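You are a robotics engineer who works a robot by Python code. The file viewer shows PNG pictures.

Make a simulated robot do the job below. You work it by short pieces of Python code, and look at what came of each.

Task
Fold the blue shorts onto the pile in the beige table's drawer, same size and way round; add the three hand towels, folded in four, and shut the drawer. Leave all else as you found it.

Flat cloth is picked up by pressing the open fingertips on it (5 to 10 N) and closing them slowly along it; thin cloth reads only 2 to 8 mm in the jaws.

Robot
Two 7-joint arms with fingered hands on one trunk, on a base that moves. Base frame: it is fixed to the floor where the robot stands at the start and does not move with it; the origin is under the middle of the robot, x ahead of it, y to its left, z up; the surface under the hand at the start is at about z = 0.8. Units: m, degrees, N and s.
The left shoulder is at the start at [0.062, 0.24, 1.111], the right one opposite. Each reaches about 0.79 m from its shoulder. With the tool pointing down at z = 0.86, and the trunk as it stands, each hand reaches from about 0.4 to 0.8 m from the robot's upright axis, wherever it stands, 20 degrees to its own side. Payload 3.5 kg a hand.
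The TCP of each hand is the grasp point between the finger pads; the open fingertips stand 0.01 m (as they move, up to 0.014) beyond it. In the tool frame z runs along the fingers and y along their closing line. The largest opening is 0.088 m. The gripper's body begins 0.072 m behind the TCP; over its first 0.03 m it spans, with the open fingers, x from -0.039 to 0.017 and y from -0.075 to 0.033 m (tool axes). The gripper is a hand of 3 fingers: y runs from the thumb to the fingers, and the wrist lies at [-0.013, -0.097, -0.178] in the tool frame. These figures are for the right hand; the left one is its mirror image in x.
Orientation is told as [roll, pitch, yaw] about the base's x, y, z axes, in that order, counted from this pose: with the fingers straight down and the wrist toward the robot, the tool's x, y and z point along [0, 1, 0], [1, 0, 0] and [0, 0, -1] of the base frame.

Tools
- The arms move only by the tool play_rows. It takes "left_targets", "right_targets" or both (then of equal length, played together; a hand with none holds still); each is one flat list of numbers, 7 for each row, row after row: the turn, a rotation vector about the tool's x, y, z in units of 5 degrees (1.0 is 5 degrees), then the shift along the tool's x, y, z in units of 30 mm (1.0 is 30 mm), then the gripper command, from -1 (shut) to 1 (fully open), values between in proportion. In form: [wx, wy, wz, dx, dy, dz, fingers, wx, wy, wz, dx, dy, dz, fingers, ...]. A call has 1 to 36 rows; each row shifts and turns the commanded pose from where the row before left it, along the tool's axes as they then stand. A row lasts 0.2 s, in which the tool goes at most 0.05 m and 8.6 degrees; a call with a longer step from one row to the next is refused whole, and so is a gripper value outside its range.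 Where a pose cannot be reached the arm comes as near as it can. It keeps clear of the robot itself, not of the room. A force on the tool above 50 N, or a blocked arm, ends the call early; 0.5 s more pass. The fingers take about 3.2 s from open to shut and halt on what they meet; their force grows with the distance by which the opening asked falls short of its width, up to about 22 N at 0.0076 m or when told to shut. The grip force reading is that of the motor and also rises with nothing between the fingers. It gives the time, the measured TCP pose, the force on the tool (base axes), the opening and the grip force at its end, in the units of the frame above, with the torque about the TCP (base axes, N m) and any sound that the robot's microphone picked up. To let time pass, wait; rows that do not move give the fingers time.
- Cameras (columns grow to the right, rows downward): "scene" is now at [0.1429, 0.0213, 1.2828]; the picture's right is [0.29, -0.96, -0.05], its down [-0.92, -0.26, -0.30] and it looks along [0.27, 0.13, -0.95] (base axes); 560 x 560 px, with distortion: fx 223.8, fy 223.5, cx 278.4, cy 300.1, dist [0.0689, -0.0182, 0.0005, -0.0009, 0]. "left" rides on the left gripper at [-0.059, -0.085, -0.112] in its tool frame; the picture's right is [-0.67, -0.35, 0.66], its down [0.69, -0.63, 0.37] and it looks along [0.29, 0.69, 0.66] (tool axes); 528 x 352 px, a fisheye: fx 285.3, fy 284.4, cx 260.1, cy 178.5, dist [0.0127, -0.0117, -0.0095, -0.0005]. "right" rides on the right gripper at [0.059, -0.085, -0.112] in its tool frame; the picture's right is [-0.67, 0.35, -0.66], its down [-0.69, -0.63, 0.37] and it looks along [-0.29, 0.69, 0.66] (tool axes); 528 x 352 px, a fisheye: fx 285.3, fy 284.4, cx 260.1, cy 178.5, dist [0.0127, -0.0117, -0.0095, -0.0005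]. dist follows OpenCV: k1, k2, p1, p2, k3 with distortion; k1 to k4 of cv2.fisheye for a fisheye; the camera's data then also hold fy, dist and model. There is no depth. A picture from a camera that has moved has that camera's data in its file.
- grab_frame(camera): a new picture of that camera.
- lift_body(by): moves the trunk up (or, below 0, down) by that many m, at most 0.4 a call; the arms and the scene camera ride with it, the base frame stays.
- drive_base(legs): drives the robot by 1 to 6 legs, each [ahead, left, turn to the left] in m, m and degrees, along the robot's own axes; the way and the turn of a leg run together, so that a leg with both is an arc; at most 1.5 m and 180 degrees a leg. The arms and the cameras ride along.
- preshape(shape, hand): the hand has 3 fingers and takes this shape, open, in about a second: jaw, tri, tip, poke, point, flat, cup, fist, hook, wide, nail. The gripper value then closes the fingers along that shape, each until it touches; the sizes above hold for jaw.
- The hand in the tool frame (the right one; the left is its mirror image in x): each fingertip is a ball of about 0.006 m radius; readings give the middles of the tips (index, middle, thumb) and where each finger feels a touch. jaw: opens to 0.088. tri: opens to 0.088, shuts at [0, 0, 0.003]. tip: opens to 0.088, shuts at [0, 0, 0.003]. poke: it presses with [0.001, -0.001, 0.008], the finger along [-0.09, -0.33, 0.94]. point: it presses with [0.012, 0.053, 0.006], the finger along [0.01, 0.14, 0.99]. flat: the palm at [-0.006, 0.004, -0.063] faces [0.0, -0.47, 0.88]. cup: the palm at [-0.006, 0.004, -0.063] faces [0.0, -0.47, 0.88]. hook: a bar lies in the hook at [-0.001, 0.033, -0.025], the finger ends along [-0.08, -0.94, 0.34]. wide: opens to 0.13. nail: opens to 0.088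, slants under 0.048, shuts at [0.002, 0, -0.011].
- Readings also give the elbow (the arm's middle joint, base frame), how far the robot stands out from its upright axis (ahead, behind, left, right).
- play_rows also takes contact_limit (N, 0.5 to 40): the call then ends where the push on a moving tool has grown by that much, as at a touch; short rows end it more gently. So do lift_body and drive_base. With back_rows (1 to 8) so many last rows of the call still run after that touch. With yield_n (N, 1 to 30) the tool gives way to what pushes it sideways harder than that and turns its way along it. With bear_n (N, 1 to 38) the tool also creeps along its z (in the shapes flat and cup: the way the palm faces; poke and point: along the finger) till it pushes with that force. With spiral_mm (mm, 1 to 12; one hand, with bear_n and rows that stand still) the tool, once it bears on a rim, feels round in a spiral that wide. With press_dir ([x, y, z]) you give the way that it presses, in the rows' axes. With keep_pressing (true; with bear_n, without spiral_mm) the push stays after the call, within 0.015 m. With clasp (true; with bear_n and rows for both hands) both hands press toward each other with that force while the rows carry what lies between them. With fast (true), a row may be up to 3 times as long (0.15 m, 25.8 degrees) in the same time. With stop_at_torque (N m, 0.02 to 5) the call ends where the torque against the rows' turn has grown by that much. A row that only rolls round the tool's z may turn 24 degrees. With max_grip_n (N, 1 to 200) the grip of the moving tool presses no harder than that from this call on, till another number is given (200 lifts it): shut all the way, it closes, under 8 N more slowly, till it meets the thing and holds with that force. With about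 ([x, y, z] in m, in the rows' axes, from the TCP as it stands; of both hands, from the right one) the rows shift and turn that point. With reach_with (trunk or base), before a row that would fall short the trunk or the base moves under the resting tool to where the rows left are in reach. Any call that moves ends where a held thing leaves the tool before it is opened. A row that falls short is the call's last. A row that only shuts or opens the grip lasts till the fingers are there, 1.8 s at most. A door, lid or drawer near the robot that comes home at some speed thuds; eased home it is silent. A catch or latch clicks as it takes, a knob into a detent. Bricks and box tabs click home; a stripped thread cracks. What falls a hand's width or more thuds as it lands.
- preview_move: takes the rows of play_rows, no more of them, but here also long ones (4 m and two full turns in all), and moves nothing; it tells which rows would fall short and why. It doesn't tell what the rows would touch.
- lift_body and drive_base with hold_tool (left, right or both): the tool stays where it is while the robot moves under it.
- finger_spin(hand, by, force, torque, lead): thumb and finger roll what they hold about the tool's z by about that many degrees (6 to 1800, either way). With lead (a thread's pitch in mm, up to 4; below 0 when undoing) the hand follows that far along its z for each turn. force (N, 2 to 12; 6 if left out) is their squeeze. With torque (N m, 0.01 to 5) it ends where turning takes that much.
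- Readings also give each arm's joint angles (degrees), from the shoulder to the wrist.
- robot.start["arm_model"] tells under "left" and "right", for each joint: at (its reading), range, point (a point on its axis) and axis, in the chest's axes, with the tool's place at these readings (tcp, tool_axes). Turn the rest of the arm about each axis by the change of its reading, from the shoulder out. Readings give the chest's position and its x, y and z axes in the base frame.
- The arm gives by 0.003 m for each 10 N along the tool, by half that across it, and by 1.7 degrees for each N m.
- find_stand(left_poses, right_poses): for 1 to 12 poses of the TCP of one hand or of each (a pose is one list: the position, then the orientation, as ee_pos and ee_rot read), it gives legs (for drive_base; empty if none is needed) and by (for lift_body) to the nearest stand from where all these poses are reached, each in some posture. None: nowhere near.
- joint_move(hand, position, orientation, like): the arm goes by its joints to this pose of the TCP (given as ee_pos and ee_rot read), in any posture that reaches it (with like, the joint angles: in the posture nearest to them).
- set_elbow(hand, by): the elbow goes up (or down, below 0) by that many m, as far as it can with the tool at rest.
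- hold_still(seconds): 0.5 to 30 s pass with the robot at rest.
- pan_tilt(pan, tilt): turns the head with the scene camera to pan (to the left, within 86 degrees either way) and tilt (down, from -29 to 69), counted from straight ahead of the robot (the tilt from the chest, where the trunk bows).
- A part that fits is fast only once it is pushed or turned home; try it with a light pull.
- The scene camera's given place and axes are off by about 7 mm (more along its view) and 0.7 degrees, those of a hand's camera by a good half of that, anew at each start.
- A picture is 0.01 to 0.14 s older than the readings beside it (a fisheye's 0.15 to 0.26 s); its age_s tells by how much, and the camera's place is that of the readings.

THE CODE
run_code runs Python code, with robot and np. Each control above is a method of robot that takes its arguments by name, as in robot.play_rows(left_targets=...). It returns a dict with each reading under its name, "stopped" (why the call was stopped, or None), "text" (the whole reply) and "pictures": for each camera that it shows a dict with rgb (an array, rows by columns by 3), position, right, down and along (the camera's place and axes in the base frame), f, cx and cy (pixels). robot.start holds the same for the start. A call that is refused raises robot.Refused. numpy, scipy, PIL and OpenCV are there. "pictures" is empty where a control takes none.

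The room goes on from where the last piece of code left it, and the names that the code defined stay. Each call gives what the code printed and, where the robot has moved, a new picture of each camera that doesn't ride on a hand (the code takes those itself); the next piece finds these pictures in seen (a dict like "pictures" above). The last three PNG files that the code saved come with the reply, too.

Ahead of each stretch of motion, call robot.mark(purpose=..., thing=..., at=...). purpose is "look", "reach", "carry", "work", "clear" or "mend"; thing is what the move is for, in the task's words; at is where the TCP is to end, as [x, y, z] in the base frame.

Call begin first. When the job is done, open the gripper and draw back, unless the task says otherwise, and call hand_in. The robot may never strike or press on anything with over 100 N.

Request:
begin()

```text
The code runs in /workdir/runs/start0.
time_s: 0.0
left_ee_pos: [0.4244, 0.3678, 0.9144]
left_ee_rot: [0.1, 0.0, 0.0]
left_force: [0.0, 0.0, 0.0]
left_torque: [0.0, 0.0, 0.0]
left_finger_gap: 0.0877
left_grip_force: 0.2
left_shape: jaw
left_fingertips: [[-0.0049, 0.0492, 0.0021], [0.0092, 0.0503, 0.003], [-0.0002, -0.0508, 0.0011]]
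left_joint angles: [-4.6, 95.9, 8.0, 130.7, 78.9, -64.2, 69.2]
left_elbow: [0.091, 0.54, 1.139]
right_ee_pos: [0.461, -0.0728, 0.9146]
right_ee_rot: [0.0, 0.1, 0.0]
right_force: [0.0, 0.0, 0.0]
right_torque: [0.0, 0.0, 0.0]
right_finger_gap: 0.0877
right_grip_force: 0.0
right_shape: jaw
right_fingertips: [[0.0049, 0.0497, 0.0024], [-0.0085, 0.0496, 0.0035], [-0.0003, -0.0504, 0.0009]]
right_joint angles: [131.9, 44.0, -123.5, 126.4, -140.3, 63.9, -74.4]
right_elbow: [0.334, -0.288, 1.298]
trunk travel left (down, up): [-0.195, 0.259]
robot x, y, heading: [-0.0017, -0.0011, 0.1]
stands out: [0.52, 0.23, 0.61, 0.36]
chest position: [0.0267, 0.0014, 1.1165]
chest axes: [[0.9837, -0.0003, -0.1801], [0.0, 1.0, -0.0013], [0.1801, 0.0012, 0.9837]]
head pan, tilt: [17.0, 62.6]
at 0 s; pictures: scene
```

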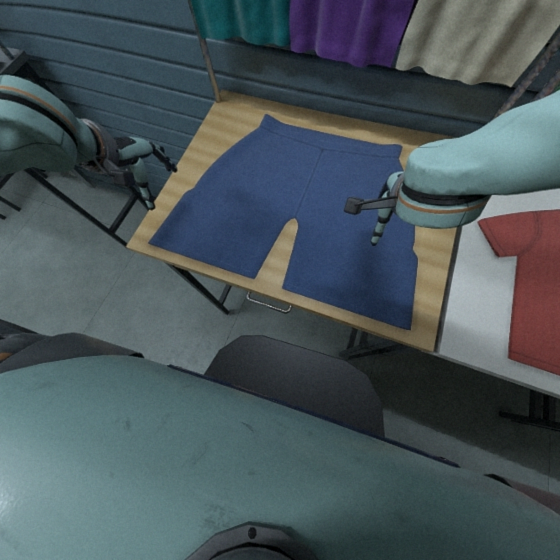

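```python
import numpy as np, cv2
from PIL import Image
for k,v in robot.start.items():
    if k not in('pictures','text'): print(k, v)
for c,p in robot.start['pictures'].items():
    print(c,{k:v for k,v in p.items() if k!='rgb'})
def save(p,name,s=2):
    im=Image.fromarray(p['rgb']); im=im.resize((int(im.width*s),int(im.height*s)),Image.LANCZOS); im.save(name)
r=robot.grab_frame(camera='scene'); print(r.keys()); save(r['pictures']['scene'],'s0.png'); S0=r['pictures']['scene']
r=robot.grab_frame(camera='left'); save(r['pictures']['left'],'l0.png');L0=r['pictures']['left']
r=robot.grab_frame(camera='right'); save(r['pictures']['right'],'r0.png');R0=r['pictures']['right']
print({k:v for k,v in R0.items() if k!='rgb'})
```

```text
stopped None
time_s 0.0
left_ee_pos [0.4244, 0.3678, 0.9144]
left_ee_rot [0.1, 0.0, 0.0]
left_force [0.0, 0.0, 0.0]
left_torque [0.0, 0.0, 0.0]
left_finger_gap 0.0877
left_grip_force 0.2
left_shape jaw
left_fingertips [[-0.0049, 0.0492, 0.0021], [0.0092, 0.0503, 0.003], [-0.0002, -0.0508, 0.0011]]
left_joint angles [-4.6, 95.9, 8.0, 130.7, 78.9, -64.2, 69.2]
left_elbow [0.091, 0.54, 1.139]
right_ee_pos [0.461, -0.0728, 0.9146]
right_ee_rot [0.0, 0.1, 0.0]
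right_force [0.0, 0.0, 0.0]
right_torque [0.0, 0.0, 0.0]
right_finger_gap 0.0877
right_grip_force 0.0
right_shape jaw
right_fingertips [[0.0049, 0.0497, 0.0024], [-0.0085, 0.0496, 0.0035], [-0.0003, -0.0504, 0.0009]]
right_joint angles [131.9, 44.0, -123.5, 126.4, -140.3, 63.9, -74.4]
right_elbow [0.334, -0.288, 1.298]
trunk travel left (down, up) [-0.195, 0.259]
robot x, y, heading [-0.0017, -0.0011, 0.1]
stands out [0.52, 0.23, 0.61, 0.36]
chest position [0.0267, 0.0014, 1.1165]
chest axes [[0.9837, -0.0003, -0.1801], [0.0, 1.0, -0.0013], [0.1801, 0.0012, 0.9837]]
head pan, tilt [17.0, 62.6]
arm_model {'left': {'at': [-4.58, 95.93, 8.0, 130.67, 78.86, -64.21, 69.17], 'range': [[-66.0, 170.0], [-23.0, 147.0], [-147.0, 147.0], [2.0, 144.0], [-164.0, 164.0], [-164.0, 164.0], [-172.0, 172.0]], 'point': [[0.0366, 0.1716, 0.001], [0.035, 0.239, 0.0011], [0.0336, 0.3288, 0.0106], [0.059, 0.5387, 0.0347], [0.1476, 0.502, 0.0365], [0.2968, 0.3774, 0.0328], [0.3373, 0.3776, -0.0044]], 'axis': [[0.0011, -0.955, -0.2967], [0.997, 0.0239, -0.0734], [0.0161, -0.9943, -0.1051], [0.0639, 0.106, -0.9923], [-0.7673, 0.641, 0.019], [-0.9152, -0.3075, -0.2604], [-0.7374, -0.0035, 0.6754]], 'slides': [False, False, False, False, False, False, False], 'tcp': [0.4245, 0.3655, -0.1244], 'tool_axes': [[-0.0009, 1.0, 0.0043], [0.9832, 0.0001, 0.1825], [0.1825, 0.0044, -0.9832]]}, 'right': {'at': [131.88, 43.96, -123.53, 126.44, -140.26, 63.89, -74.45], 'range': [[-66.0, 170.0], [-23.0, 147.0], [-147.0, 147.0], [2.0, 144.0], [-164.0, 164.0], [-164.0, 164.0], [-172.0, 172.0]], 'point': [[0.0367, -0.1744, 0.0006], [0.0515, -0.232, 0.0323], [0.1113, -0.2551, 0.0959], [0.2698, -0.2896, 0.2336], [0.3081, -0.2214, 0.178], [0.3331, -0.0881, 0.0387], [0.3736, -0.088, 0.0015]], 'axis': [[-0.0006, -0.9557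, 0.2943], [0.6696, -0.219, -0.7097], [0.6629, -0.2549, 0.704], [-0.3731, 0.7028, 0.6057], [0.1284, 0.6857, -0.7165], [-0.1959, -0.2299, -0.9533], [0.7365, 0.0013, -0.6764]], 'slides': [False, False, False, False, False, False, False], 'tcp': [0.4606, -0.0751, -0.1186], 'tool_axes': [[0.0003, 1.0, 0.0023], [0.9835, -0.0007, 0.1812], [0.1812, 0.0022, -0.9835]]}}
scene {'position': array([0.1429, 0.0213, 1.2828]), 'right': array([ 0.2868, -0.9566, -0.0513]), 'down': array([-0.9184, -0.2593, -0.2988]), 'along': array([ 0.2726,  0.1328, -0.9529]), 'f': 223.8, 'cx': 278.4, 'cy': 300.1, 'fy': 223.5, 'dist': array([ 0.0689, -0.0182,  0.0005, -0.0009,  0.    ]), 'model': 'radial', 'age_s': 0.015}
right {'position': array([ 0.3756, -0.0135,  1.0272]), 'right': array([ 0.3495, -0.6696,  0.6554]), 'down': array([-0.6311, -0.6853, -0.3636]), 'along': array([ 0.6925, -0.2866, -0.662 ]), 'f': 285.3, 'cx': 260.1, 'cy': 178.5, 'fy': 284.4, 'dist': array([ 0.0127, -0.0117, -0.0095, -0.0005]), 'model': 'fisheye', 'age_s': 0.181}
left {'position': array([0.3388, 0.308 , 1.0266]), 'right': array([-0.3496, -0.669 , -0.656 ]), 'down': array([-0.6295,  0.6863, -0.3644]), 'along': array([ 0.6939,  0.2856, -0.6609]), 'f': 285.3, 'cx': 260.1, 'cy': 178.5, 'fy': 284.4, 'dist': array([ 0.0127, -0.0117, -0.0095, -0.0005]), 'model': 'fisheye', 'age_s': 0.187}
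dict_keys(['stopped', 'text', 'taken', 'pictures'])
{'position': array([ 0.3756, -0.0135,  1.0272]), 'right': array([ 0.3495, -0.6696,  0.6554]), 'down': array([-0.6311, -0.6853, -0.3636]), 'along': array([ 0.6925, -0.2866, -0.662 ]), 'f': 285.3, 'cx': 260.1, 'cy': 178.5, 'fy': 284.4, 'dist': array([ 0.0127, -0.0117, -0.0095, -0.0005]), 'model': 'fisheye', 'age_s': 0.181}
at 0 s; pictures: s0.png, l0.png, r0.png
```

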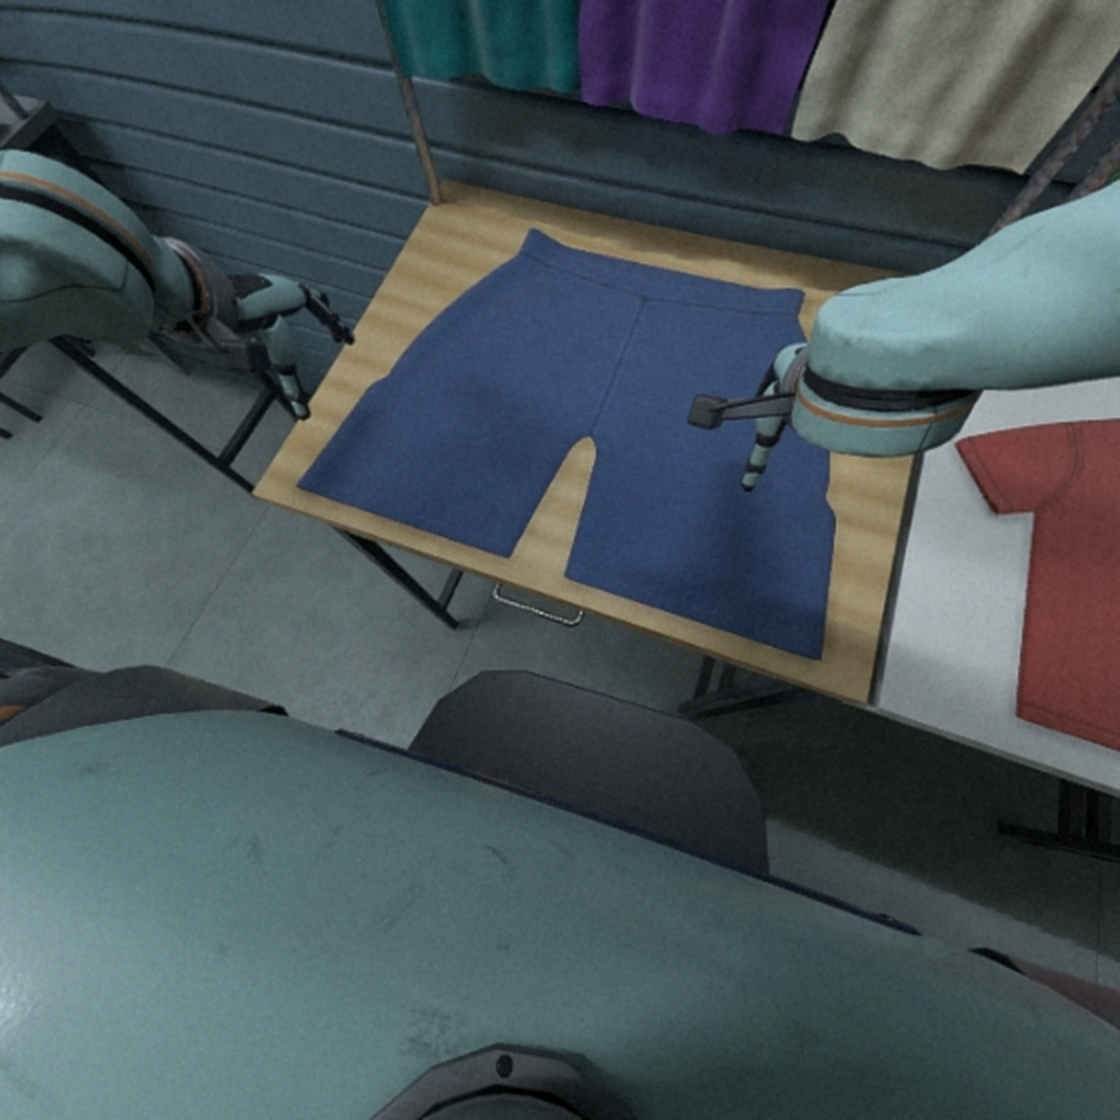

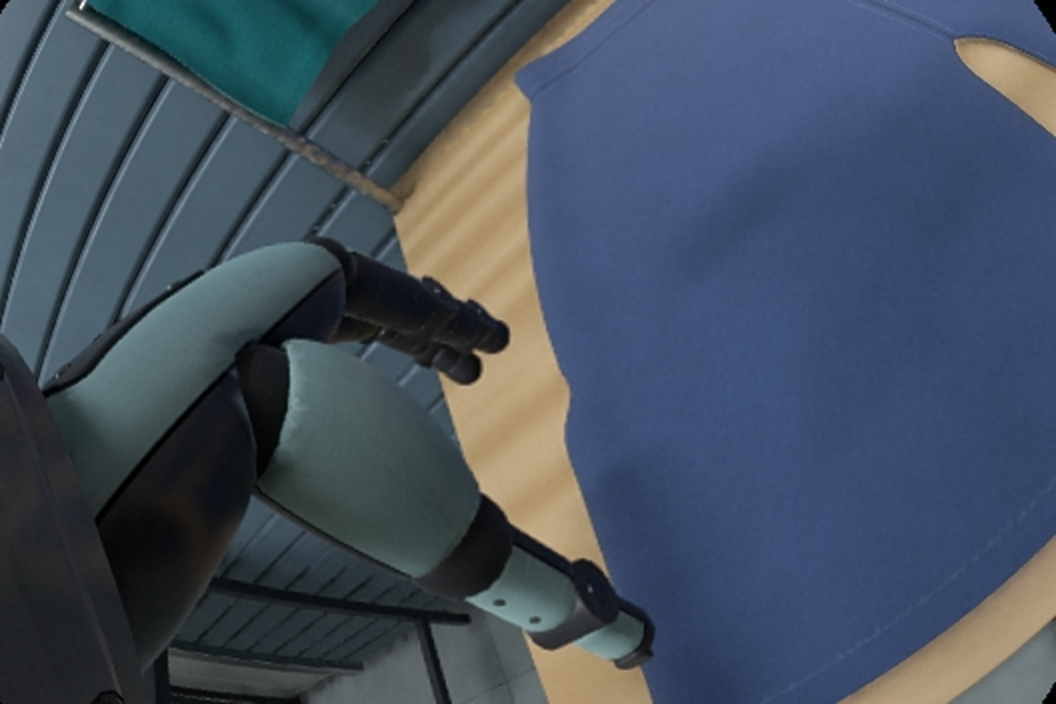

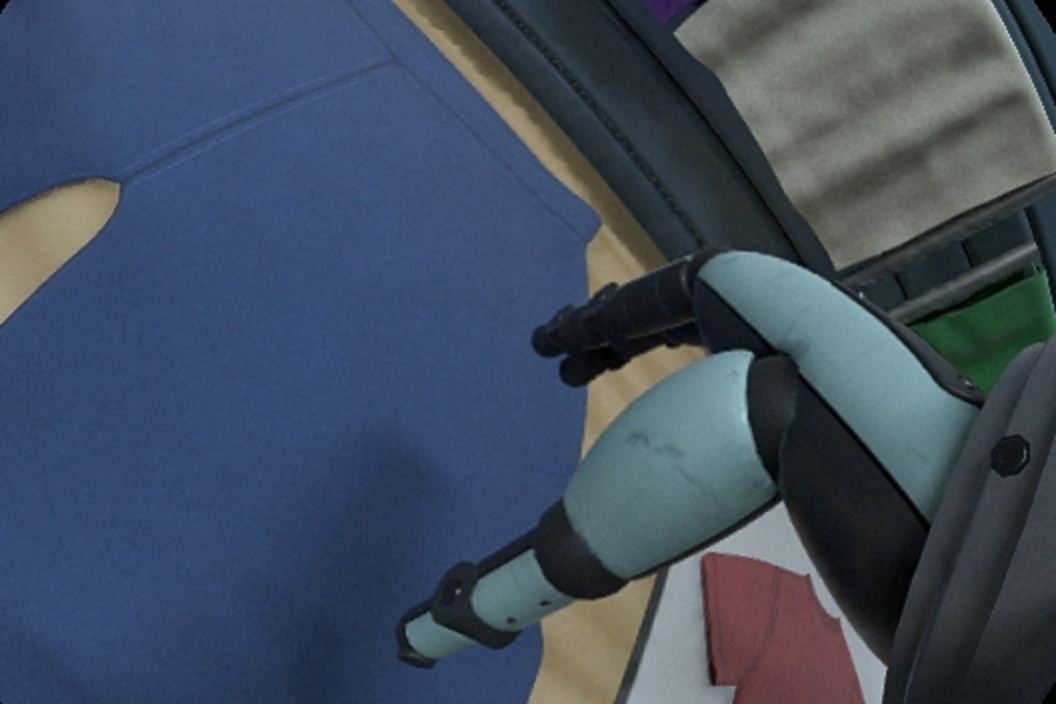

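```python
robot.mark(purpose='look',thing='the hand towels on the rail',at=[0.461,-0.073,0.915])
r=robot.pan_tilt(pan=0,tilt=20)
print(r['text'])
S1=robot.grab_frame(camera='scene')['pictures']['scene']; save(S1,'s1.png')
```

```text
time_s: 1.5
left_ee_pos: [0.4241, 0.3678, 0.9143]
left_ee_rot: [0.0, 0.1, 0.0]
left_force: [-0.2, -0.2, -0.4]
left_torque: [0.06, -0.03, 0.01]
left_finger_gap: 0.0877
left_grip_force: 0.1
left_shape: jaw
left_fingertips: [[-0.0049, 0.0492, 0.0021], [0.0092, 0.0503, 0.003], [-0.0002, -0.0508, 0.0011]]
left_joint angles: [-4.8, 95.9, 8.2, 130.7, 79.0, -64.2, 69.1]
left_elbow: [0.091, 0.54, 1.139]
right_ee_pos: [0.4613, -0.0731, 0.9143]
right_ee_rot: [-0.1, 0.2, 0.0]
right_force: [-0.7, -0.3, 0.2]
right_torque: [0.03, -0.07, 0.06]
right_finger_gap: 0.0877
right_grip_force: 0.0
right_shape: jaw
right_fingertips: [[0.0049, 0.0497, 0.0024], [-0.0085, 0.0496, 0.0035], [-0.0003, -0.0504, 0.0009]]
right_joint angles: [131.8, 43.9, -123.6, 126.3, -140.2, 63.8, -74.6]
right_elbow: [0.334, -0.288, 1.298]
trunk travel left (down, up): [-0.195, 0.259]
robot x, y, heading: [-0.0017, -0.0011, 0.1]
stands out: [0.53, 0.23, 0.61, 0.36]
chest position: [0.0267, 0.0014, 1.1165]
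chest axes: [[0.9837, -0.0003, -0.1801], [0.0, 1.0, -0.0013], [0.1801, 0.0013, 0.9837]]
head pan, tilt: [-0.1, 20.1]
at 2 s; pictures: scene, s1.png
```

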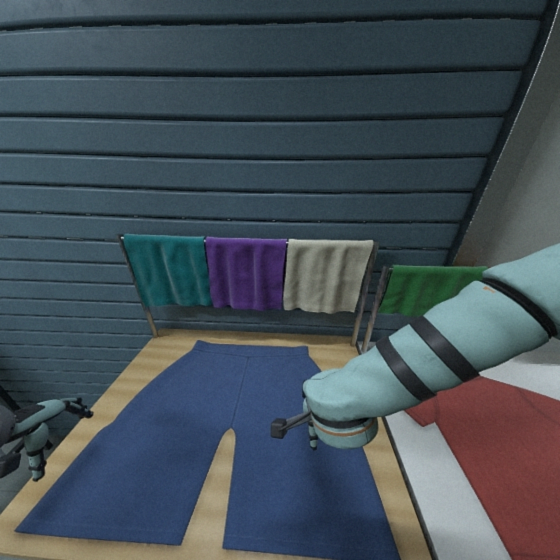

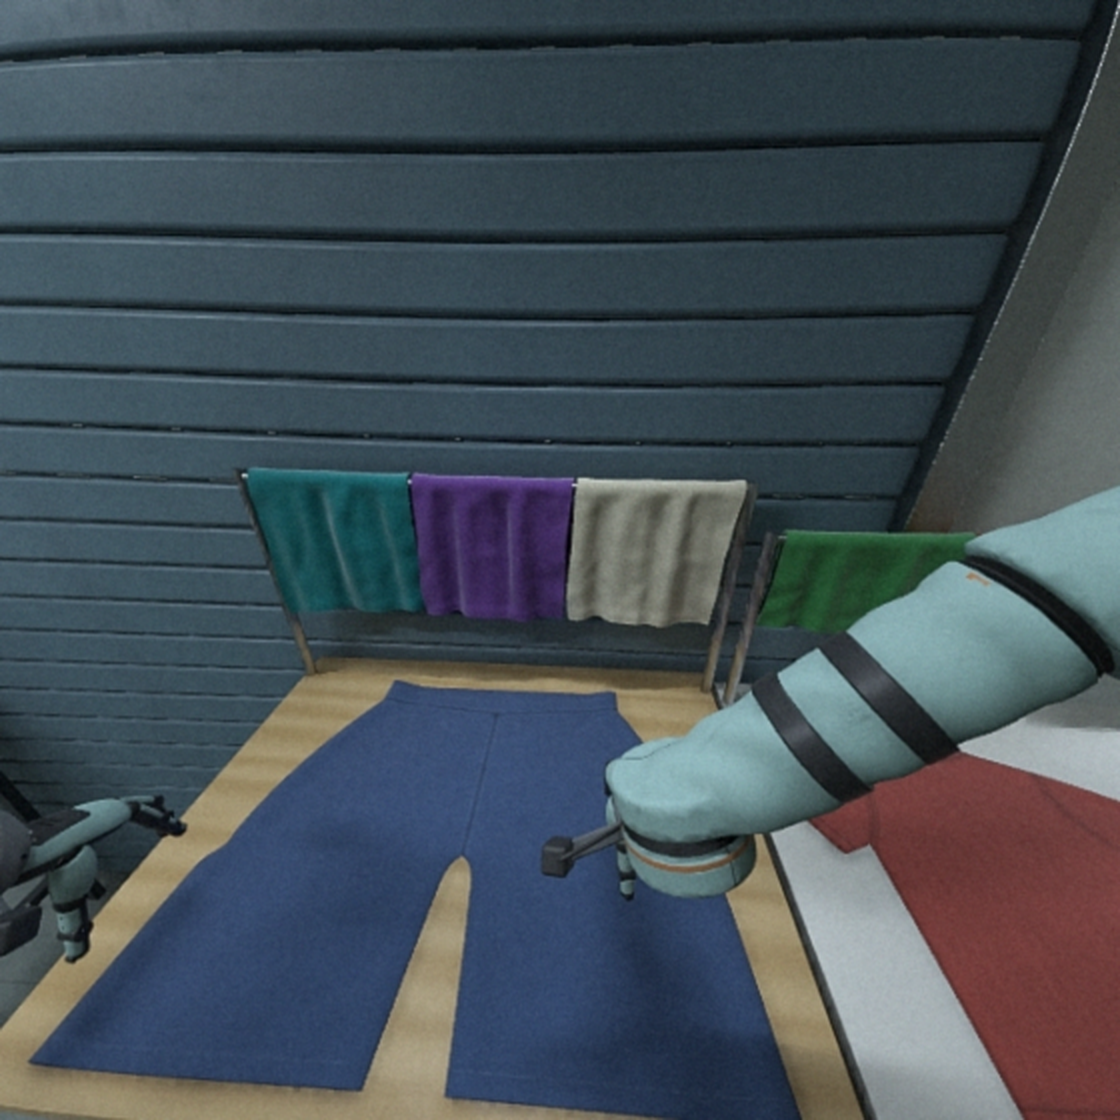

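```python
robot.mark(purpose='look',thing='the other rail and table',at=[0.461,-0.073,0.915])
r=robot.pan_tilt(pan=-55,tilt=25)
S2=robot.grab_frame(camera='scene')['pictures']['scene']; save(S2,'s2.png')
```

```text
at 3 s; pictures: scene, s2.png
```

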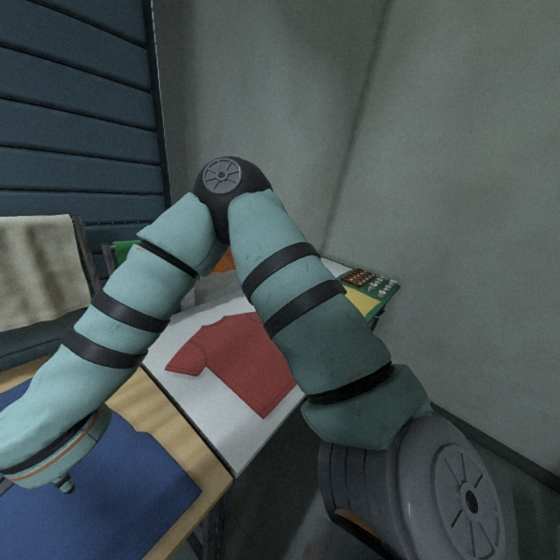

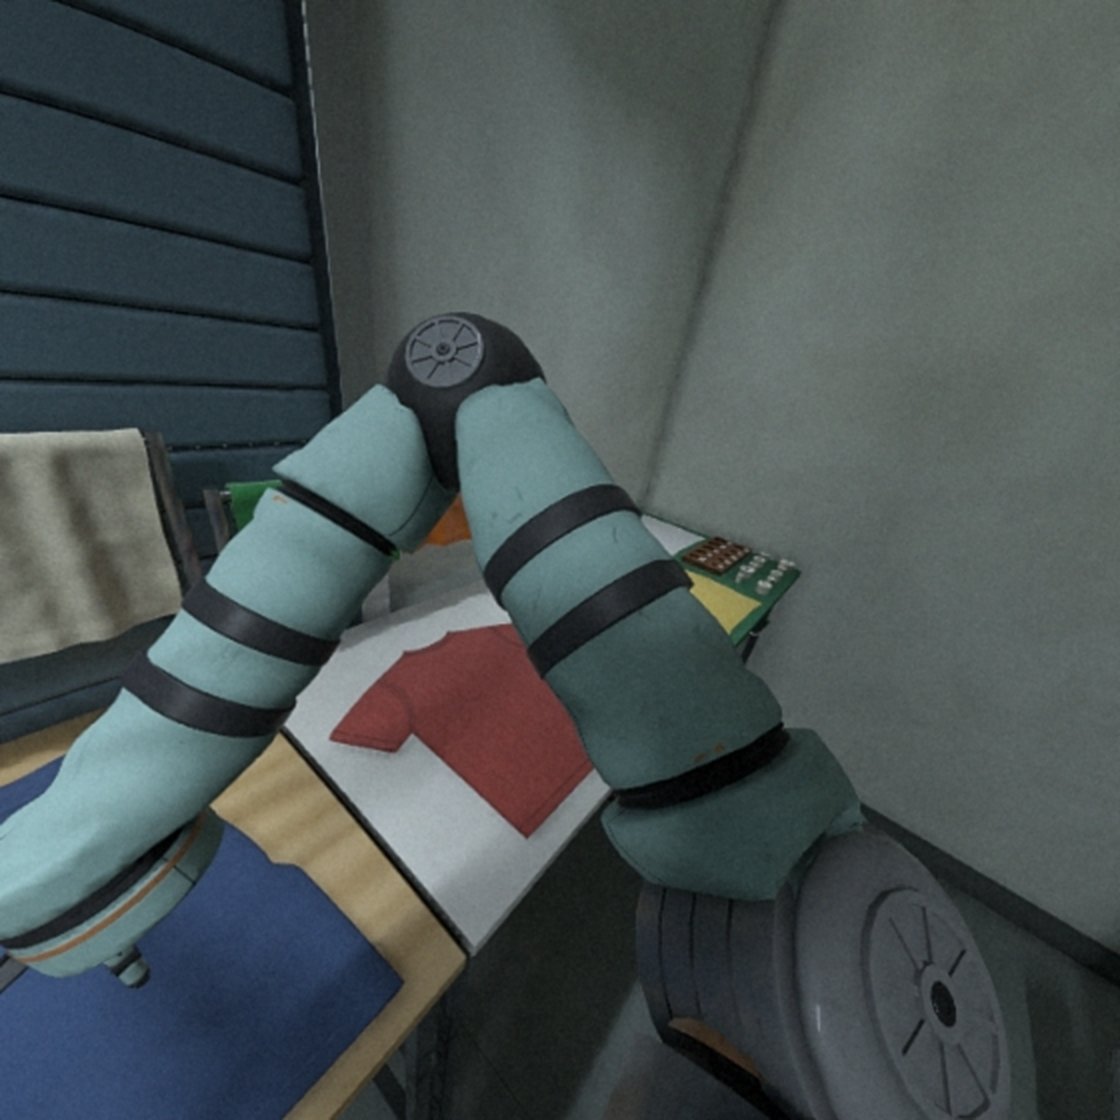

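```python
from scipy.spatial.transform import Rotation as Rot
def camR(p): 
    M=np.stack([p['right'],p['down'],p['along']],1)
    u,s,vt=np.linalg.svd(M); return u@vt
def Kmat(p): return np.array([[p['f'],0,p['cx']],[0,p.get('fy',p['f']),p['cy']],[0,0,1.]])
def ray(p,uv):
    uv=np.array(uv,float).reshape(-1,1,2)
    if p['model']=='fisheye':
        n=cv2.fisheye.undistortPoints(uv,Kmat(p),np.array(p['dist'],float).reshape(4,1))
    else:
        n=cv2.undistortPointsIter(uv,Kmat(p),np.array(p['dist'],float),None,None,(3,100,1e-9))
    n=n.reshape(-1,2); d=np.c_[n,np.ones(len(n))]@camR(p).T
    return d/np.linalg.norm(d,axis=1,keepdims=True)
def onz(p,uv,z):
    d=ray(p,uv); t=(z-p['position'][2])/d[:,2]; return p['position']+d*t[:,None]
def onplane(p,uv,ax,val):
    d=ray(p,uv); t=(val-p['position'][ax])/d[:,ax]; return p['position']+d*t[:,None]
def proj(p,P):
    P=np.array(P,float).reshape(-1,3); c=(P-p['position'])@camR(p)
    k=p['dist']
    if p['model']=='fisheye':
        r=np.hypot(c[:,0],c[:,1]); th=np.arctan2(r,c[:,2])
        td=th*(1+k[0]*th**2+k[1]*th**4+k[2]*th**6+k[3]*th**8)
        s=td/np.maximum(r,1e-9); x=c[:,0]*s; y=c[:,1]*s; bad=th>1.4
    else:
        z=np.maximum(c[:,2],1e-6); a=c[:,0]/z; b=c[:,1]/z; r2=a*a+b*b
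        f=1+k[0]*r2+k[1]*r2**2+k[4]*r2**3
        x=a*f+2*k[2]*a*b+k[3]*(r2+2*a*a); y=b*f+k[2]*(r2+2*b*b)+2*k[3]*a*b; bad=(c[:,2]<0.01)|(r2>4.3)
    uv=np.c_[p['f']*x+p['cx'],p.get('fy',p['f'])*y+p['cy']]; uv[bad]=-1e4
    return uv
def tri(obs):
    A=np.zeros((3,3));b=np.zeros(3);L=[]
    for p,uv in obs:
        d=ray(p,uv)[0]; M=np.eye(3)-np.outer(d,d); A+=M; b+=M@p['position']; L.append((M,p['position']))
    X=np.linalg.solve(A,b); return X,[round(float(np.linalg.norm(M@(X-o))),4) for M,o in L]
def ortho(p,z,xr=(0.2,0.95),yr=(-0.35,0.5),res=0.001,name=None,grid=0.05,gain=1.0):
    xs=np.arange(xr[1],xr[0],-res); ys=np.arange(yr[1],yr[0],-res)
    Y,X=np.meshgrid(ys,xs); P=np.stack([X,Y,np.full_like(X,z)],-1).reshape(-1,3)
    uv=proj(p,P).reshape(X.shape+(2,)).astype(np.float32)
    im=cv2.remap(p['rgb'],uv[...,0],uv[...,1],cv2.INTER_CUBIC)
    im=np.clip(im.astype(float)*gain,0,255).astype(np.uint8)
    if name:
        o=im.copy(); g=o.copy()
        for x in np.arange(np.ceil(xr[0]/grid)*grid,xr[1],grid):
            r=int(round((xr[1]-x)/res)); cv2.line(g,(0,r),(o.shape[1],r),(255,255,255),1)
        for y in np.arange(np.ceil(yr[0]/grid)*grid,yr[1],grid):
            c=int(round((yr[1]-y)/res)); cv2.line(g,(c,0),(c,o.shape[0]),(255,255,255),1)
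        o=cv2.addWeighted(o,0.78,g,0.22,0)
        for x in np.arange(np.ceil(xr[0]/grid)*grid,xr[1],grid):
            r=int(round((xr[1]-x)/res)); cv2.putText(o,'%.2f'%x,(2,r-2),0,0.4,(255,255,0),1)
        for y in np.arange(np.ceil(yr[0]/grid)*grid,yr[1],grid):
            c=int(round((yr[1]-y)/res)); cv2.putText(o,'%.2f'%y,(c+2,12),0,0.4,(255,255,0),1)
        Image.fromarray(o).save(name)
    return im
def crop(p,box,name,s=5,gain=1.0):
    x0,y0,x1,y1=box; im=p['rgb'][y0:y1,x0:x1]
    im=np.clip(im.astype(float)*gain,0,255).astype(np.uint8)
    im=cv2.resize(im,None,fx=s,fy=s,interpolation=cv2.INTER_CUBIC)
    for x in range((x0//10+1)*10,x1,10):
        c=int((x-x0+0.5)*s); cv2.line(im,(c,0),(c,6),(255,255,0),1)
        if x%20==0: cv2.putText(im,str(x),(c-12,18),0,0.4,(255,255,0),1)
    for y in range((y0//10+1)*10,y1,10):
        c=int((y-y0+0.5)*s); cv2.line(im,(0,c),(6,c),(255,255,0),1)
        if y%20==0: cv2.putText(im,str(y),(8,c+4),0,0.4,(255,255,0),1)
    Image.fromarray(im).save(name)
np.set_printoptions(precision=4,suppress=True)
h=lambda u,v:(u/2-0.25,v/2-0.25)
print('crotch',tri([(S0,h(589,436)),(L0,h(955,39)),(R0,h(120,183)),(S1,h(463,856))]))
print('waistL',tri([(S0,h(531,228)),(L0,h(516,78)),(S1,h(396,680))]))
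print('waistR',tri([(S0,h(804,290)),(R0,h(601,218)),(S1,h(615,692))]))
print('cream low left',tri([(S0,h(791,135)),(R0,h(674,33)),(S1,h(567,618))]))
print('cream low right',tri([(S0,h(1026,172)),(R0,h(836,268)),(S1,h(710,624))]))
print('teal low left',tri([(S0,h(405,77)),(L0,h(289,123)),(S1,h(291,612))]))
print('teal top left',tri([(L0,h(90,3)),(S1,h(247,469))]))
print('cream top right',tri([(R0,h(1056,172)),(S1,h(747,481))]))
ortho(S0,0.8,name='o0.png'); ortho(S1,0.8,name='o1.png')
```

```text
crotch (array([0.4998, 0.1068, 0.8086]), [0.0063, 0.0034, 0.0071, 0.0048])
waistL (array([0.789 , 0.2765, 0.8264]), [0.0033, 0.0011, 0.0038])
waistR (array([ 0.7604, -0.0993,  0.8239]), [0.0038, 0.0041, 0.0045])
cream low left (array([ 0.7928, -0.0213,  0.9511]), [0.0037, 0.007, 0.0069])
cream low right (array([ 0.7741, -0.2393,  0.9523]), [0.0036, 0.0009, 0.0039])
teal low left (array([0.8096, 0.4233, 0.9496]), [0.0038, 0.0037, 0.0057])
teal top left (array([0.8493, 0.4338, 1.1667]), [0.006, 0.006])
cream top right (array([ 0.8046, -0.2642,  1.1662]), [0.007, 0.007])
at 3 s; pictures: o0.png, o1.png
```

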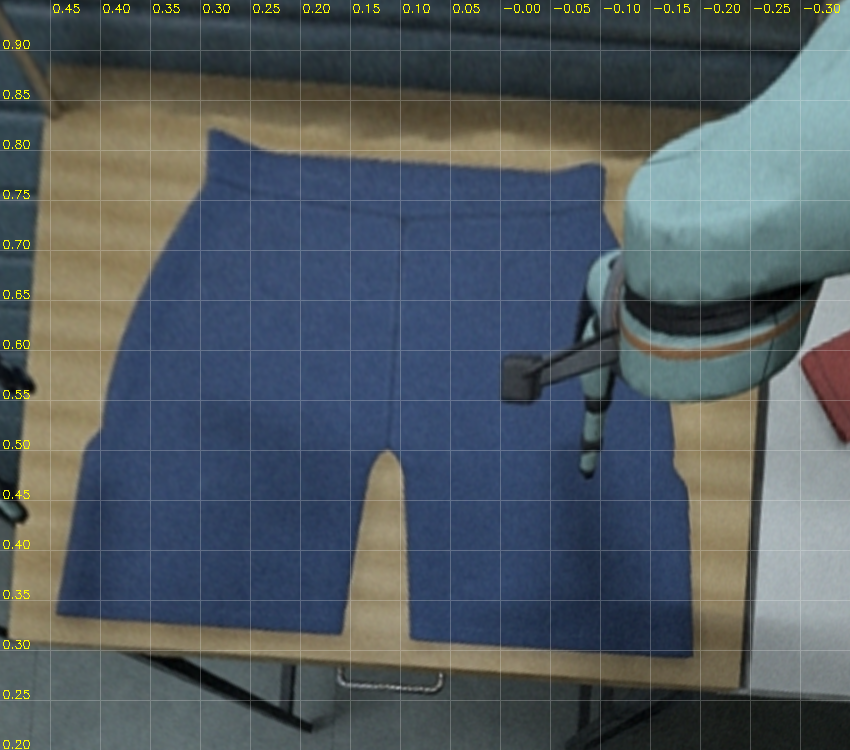

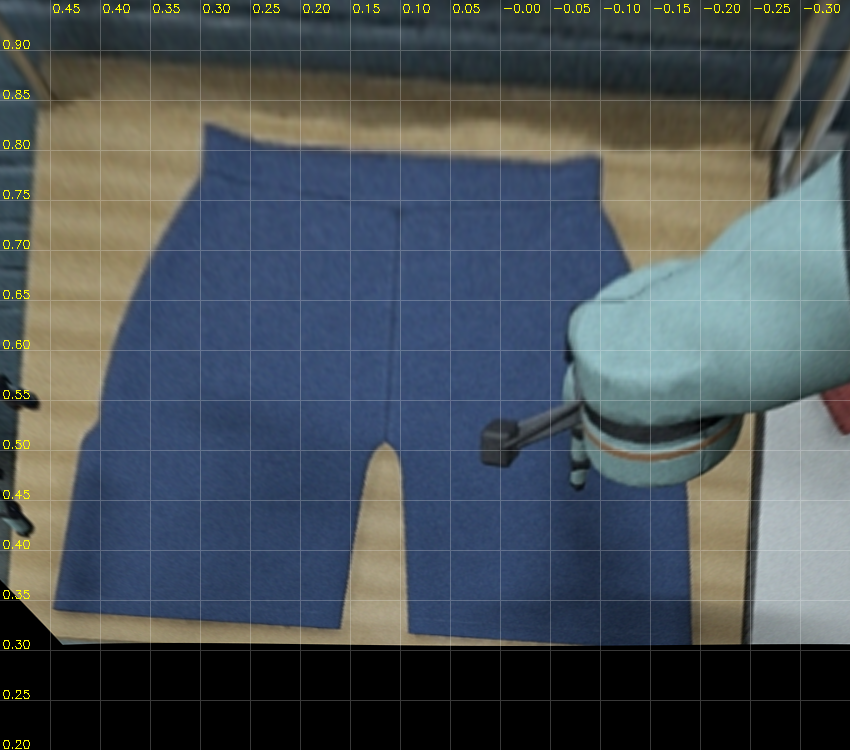

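```python
robot.mark(purpose='look',thing='the floor behind, before backing away from the drawer',at=[0.461,-0.073,0.915])
r=robot.pan_tilt(pan=85,tilt=30)
S3=robot.grab_frame(camera='scene')['pictures']['scene']; save(S3,'s3.png')
crop(S0,(200,260,340,340),'c.png',s=7,gain=1.5)
```

```text
at 6 s; pictures: scene, s3.png, c.png
```

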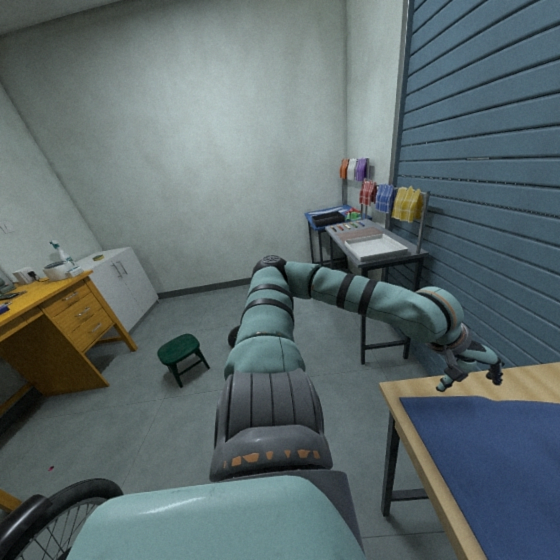

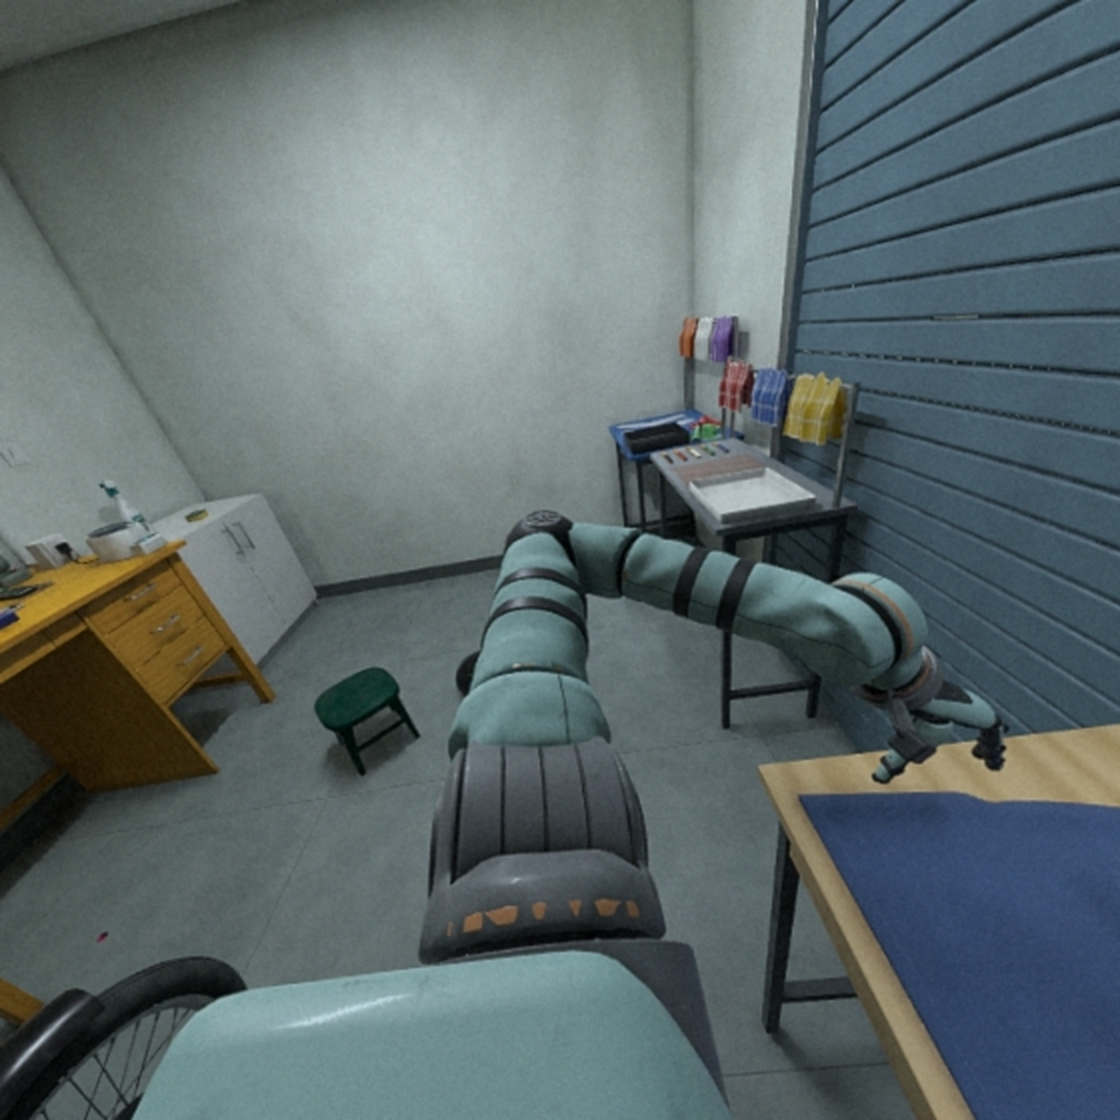

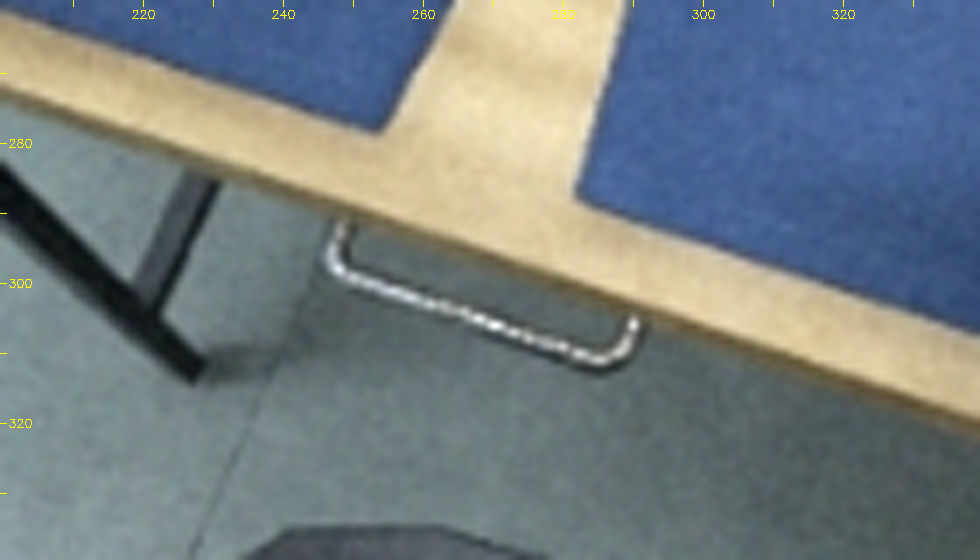

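```python
for z in (0.6,0.7):
    print(z,onz(S3,[h(245,990),h(190,958),h(80,992),h(0,1060)],z))
print(onz(S3,[h(770,1030),h(362,772),h(40,1005)],0))
# table edges
print(onz(S0,[h(253,491),h(870,703),h(445,181)],0.8))
print(onz(S1,[h(318,658)],0.8), onz(S3,[h(759,766)],0.8))
print(onz(S3,[h(800,795)],0.8),onz(S0,[h(298,486)],0.8),onz(S1,[h(30,1062)],0.8))
print(tri([(S3,h(800,795)),(S0,h(298,486)),(S1,h(30,1062))]))
```

```text
0.6 [[-0.4678  0.4444  0.6   ]
 [-0.5849  0.5042  0.6   ]
 [-0.7435  0.4891  0.6   ]
 [-0.8039  0.419   0.6   ]]
0.7 [[-0.3915  0.3977  0.7   ]
 [-0.4929  0.4495  0.7   ]
 [-0.63    0.4364  0.7   ]
 [-0.6822  0.3758  0.7   ]]
[[ 0.3392  0.4592  0.    ]
 [-0.8166  1.3731  0.    ]
 [-1.5257  0.7925  0.    ]]
[[ 0.3151  0.4913  0.8   ]
 [ 0.2635 -0.2418  0.8   ]
 [ 0.8821  0.4484  0.8   ]]
[[0.8921 0.4605 0.8   ]] [[0.3051 0.4871 0.8   ]]
[[0.3315 0.4389 0.8   ]] [[0.3366 0.4412 0.8   ]] [[0.3411 0.4451 0.8   ]]
(array([0.3403, 0.4494, 0.7898]), [0.0048, 0.0006, 0.0043])
at 6 s; pictures: none, as the robot has not moved
```

```python
crop(S3,(0,440,160,560),'c.png',s=6,gain=1.8)
```

```text
at 6 s; pictures: c.png
```

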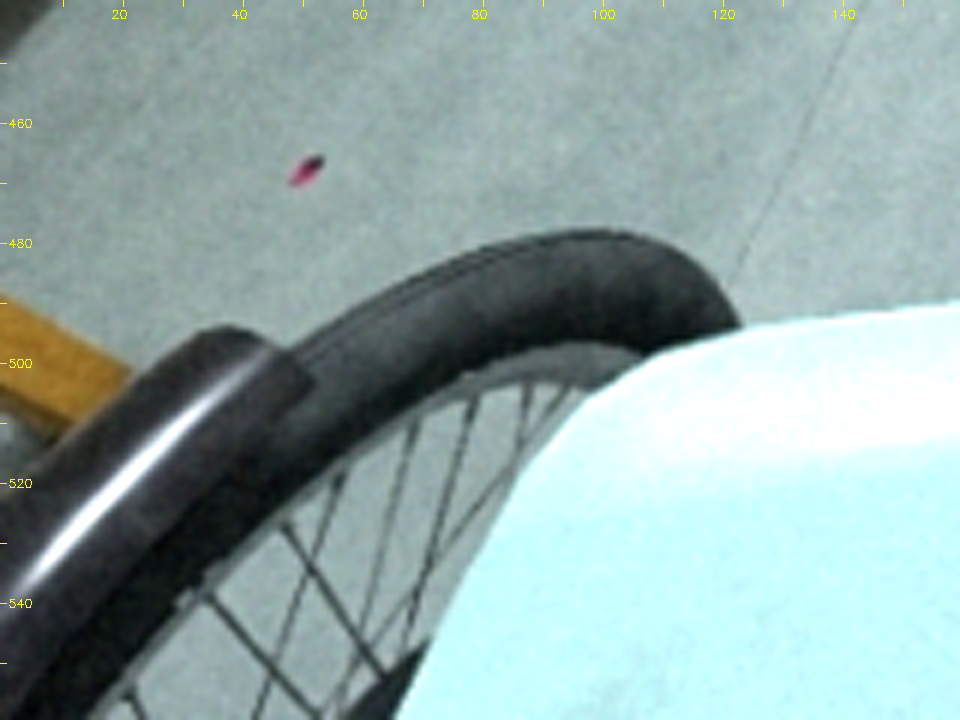

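```python
from scipy.optimize import least_squares
cen=np.array([(115,494),(106,488),(95,487),(80,490),(66,497),(55,505)],float) # tire centreline
inner=np.array([(106,498),(96,496),(85,498),(76,502),(65,510),(52,520),(40,531),(28,542),(15,556)],float)
def res(q,R):
    cx,cy,a=q; n=np.array([np.cos(a),np.sin(a),0]); C=np.array([cx,cy,R]); out=[]
    for pts,rr in((cen,R-0.022),(inner,R-0.045)):
        d=ray(S3,pts); t=((C-S3['position'])@n)/(d@n); P=S3['position']+d*t[:,None]
        out+=list(np.linalg.norm(P-C,axis=1)-rr)
    return out
for R in (0.28,0.33,0.36):
  for a0 in (0,0.6,-0.6):
    s=least_squares(res,[-0.8,0.3,a0],args=(R,)); print(R,s.x[:2],np.degrees(s.x[2]),s.cost)
```

```text
0.28 [-0.7928  0.3555] -6.859771388883981 0.00017555453577079667
0.28 [-0.7928  0.3555] -6.859780524507197 0.0001755545357709712
0.28 [-0.7928  0.3555] -6.85978051296345 0.00017555453577097058
0.33 [-0.6884  0.2725] 3.3074811680879534 8.896215923914926e-05
0.33 [-0.6884  0.2725] 3.307475216855186 8.896215923910886e-05
0.33 [-0.6884  0.2725] 3.30747588733417 8.896215923910336e-05
0.36 [-0.621   0.2263] 8.566325624490279 6.520885107646473e-05
0.36 [-0.621   0.2263] 8.566325430647643 6.52088510764646e-05
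0.36 [-0.621   0.2263] 8.566326544435272 6.520885107646399e-05
at 6 s; pictures: none, as the robot has not moved
```

```python
robot.mark(purpose='look',thing='the bicycle behind, before backing away from the drawer',at=[0.461,-0.073,0.915])
r=robot.pan_tilt(pan=-86,tilt=42)
S4=robot.grab_frame(camera='scene')['pictures']['scene']; save(S4,'s4.png')
print({k:v for k,v in S4.items() if k!='rgb'})
```

```text
{'position': array([ 0.0909, -0.0879,  1.3216]), 'right': array([-0.9812, -0.0701,  0.1797]), 'down': array([-0.1801,  0.6662, -0.7237]), 'along': array([-0.0689, -0.7425, -0.6663]), 'f': 223.8, 'cx': 278.4, 'cy': 300.1, 'fy': 223.5, 'dist': array([ 0.0689, -0.0182,  0.0005, -0.0009,  0.    ]), 'model': 'radial', 'age_s': 0.018}
at 9 s; pictures: scene, s4.png
```

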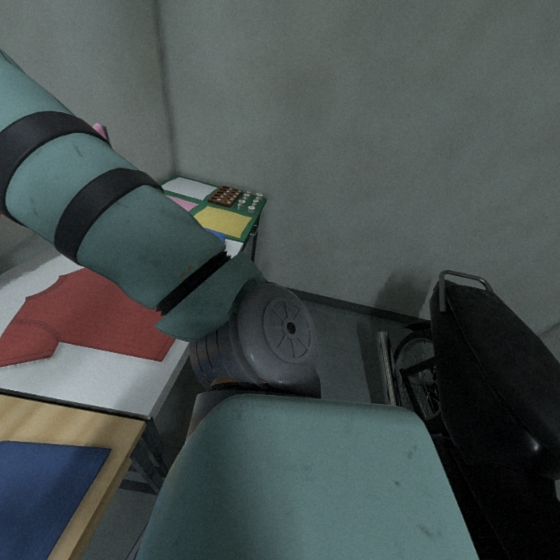

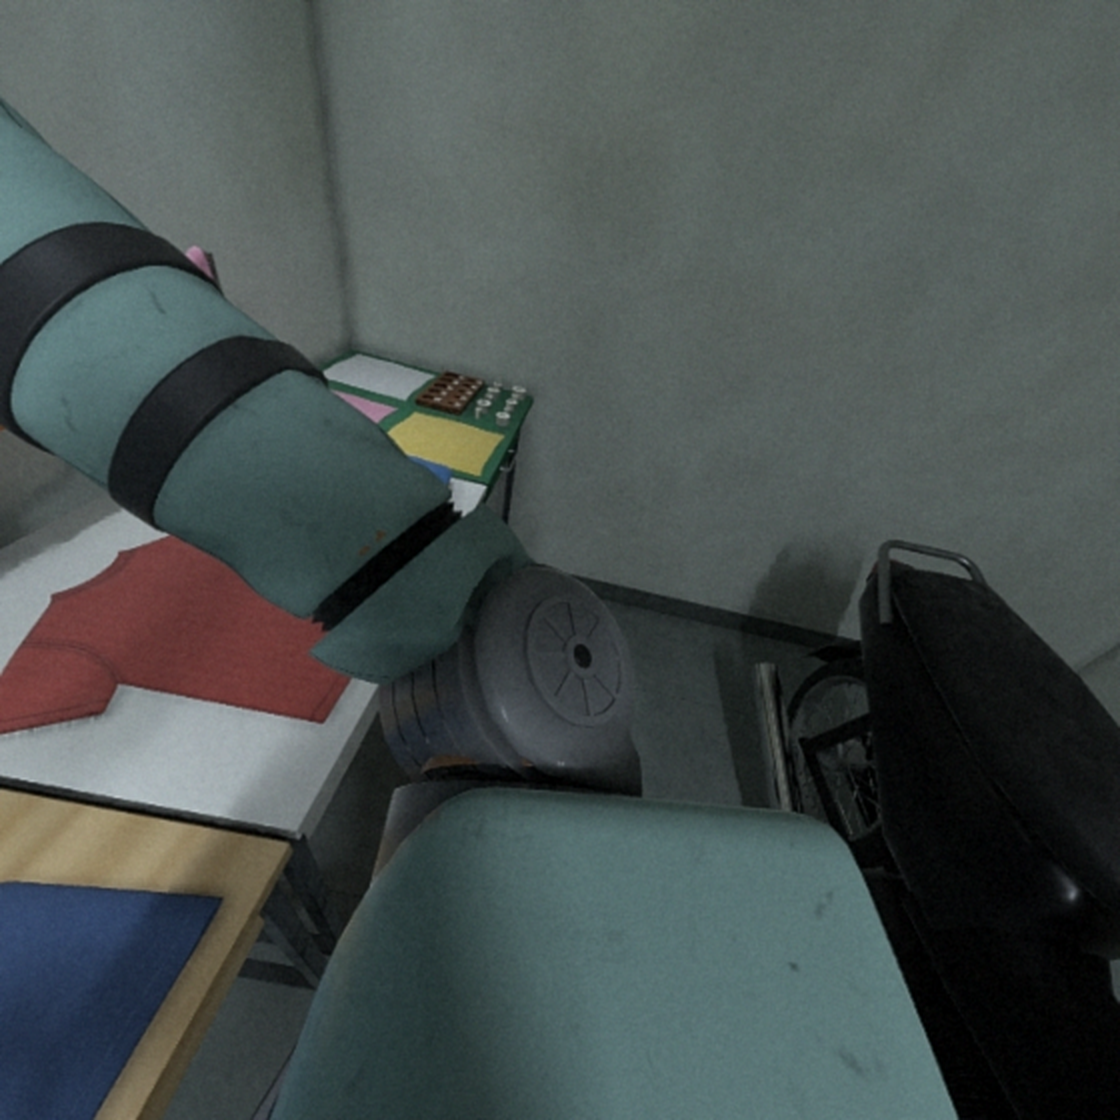

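```python
print('exhaust',[onz(S4,[h(756,665),h(779,805)],z) for z in (0.22,0.3)])
print('seat edge',[onz(S4,[h(897,600),h(960,745),h(1060,890)],z) for z in (0.7,0.78)])
print('rack',[onz(S4,[h(885,545),h(970,560)],z) for z in (0.8,0.85)])
print('side',[onz(S4,[h(862,650),h(880,820),h(900,880)],z) for z in (0.5,0.6)])
print('wall',onz(S4,[h(600,595),h(800,645)],0))
crop(S4,(360,240,560,560),'c.png',s=3,gain=4)
crop(S4,(60,380,220,560),'c2.png',s=5,gain=2)
```

```text
exhaust [array([[-0.7464, -1.1711,  0.22  ],
       [-0.6705, -0.6739,  0.22  ]]), array([[-0.6856, -1.0924,  0.3   ],
       [-0.6152, -0.6314,  0.3   ]])]
seat edge [array([[-0.8329, -1.0161,  0.7   ],
       [-0.7305, -0.5931,  0.7   ],
       [-0.7353, -0.3665,  0.7   ]]), array([[-0.714 , -0.8966,  0.78  ],
       [-0.6248, -0.5281,  0.78  ],
       [-0.6289, -0.3306,  0.78  ]])]
rack [array([[-0.7717, -1.0985,  0.8   ],
       [-0.9938, -1.1028,  0.8   ]]), array([[-0.689 , -1.0016,  0.85  ],
       [-0.8898, -1.0055,  0.85  ]])]
side [array([[-0.8817, -1.0317,  0.5   ],
       [-0.6865, -0.5315,  0.5   ],
       [-0.67  , -0.4248,  0.5   ]]), array([[-0.7633, -0.9168,  0.6   ],
       [-0.5919, -0.4775,  0.6   ],
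       [-0.5774, -0.3838,  0.6   ]])]
wall [[-0.24   -1.6526  0.    ]
 [-1.1658 -1.5625  0.    ]]
at 9 s; pictures: c.png, c2.png
```

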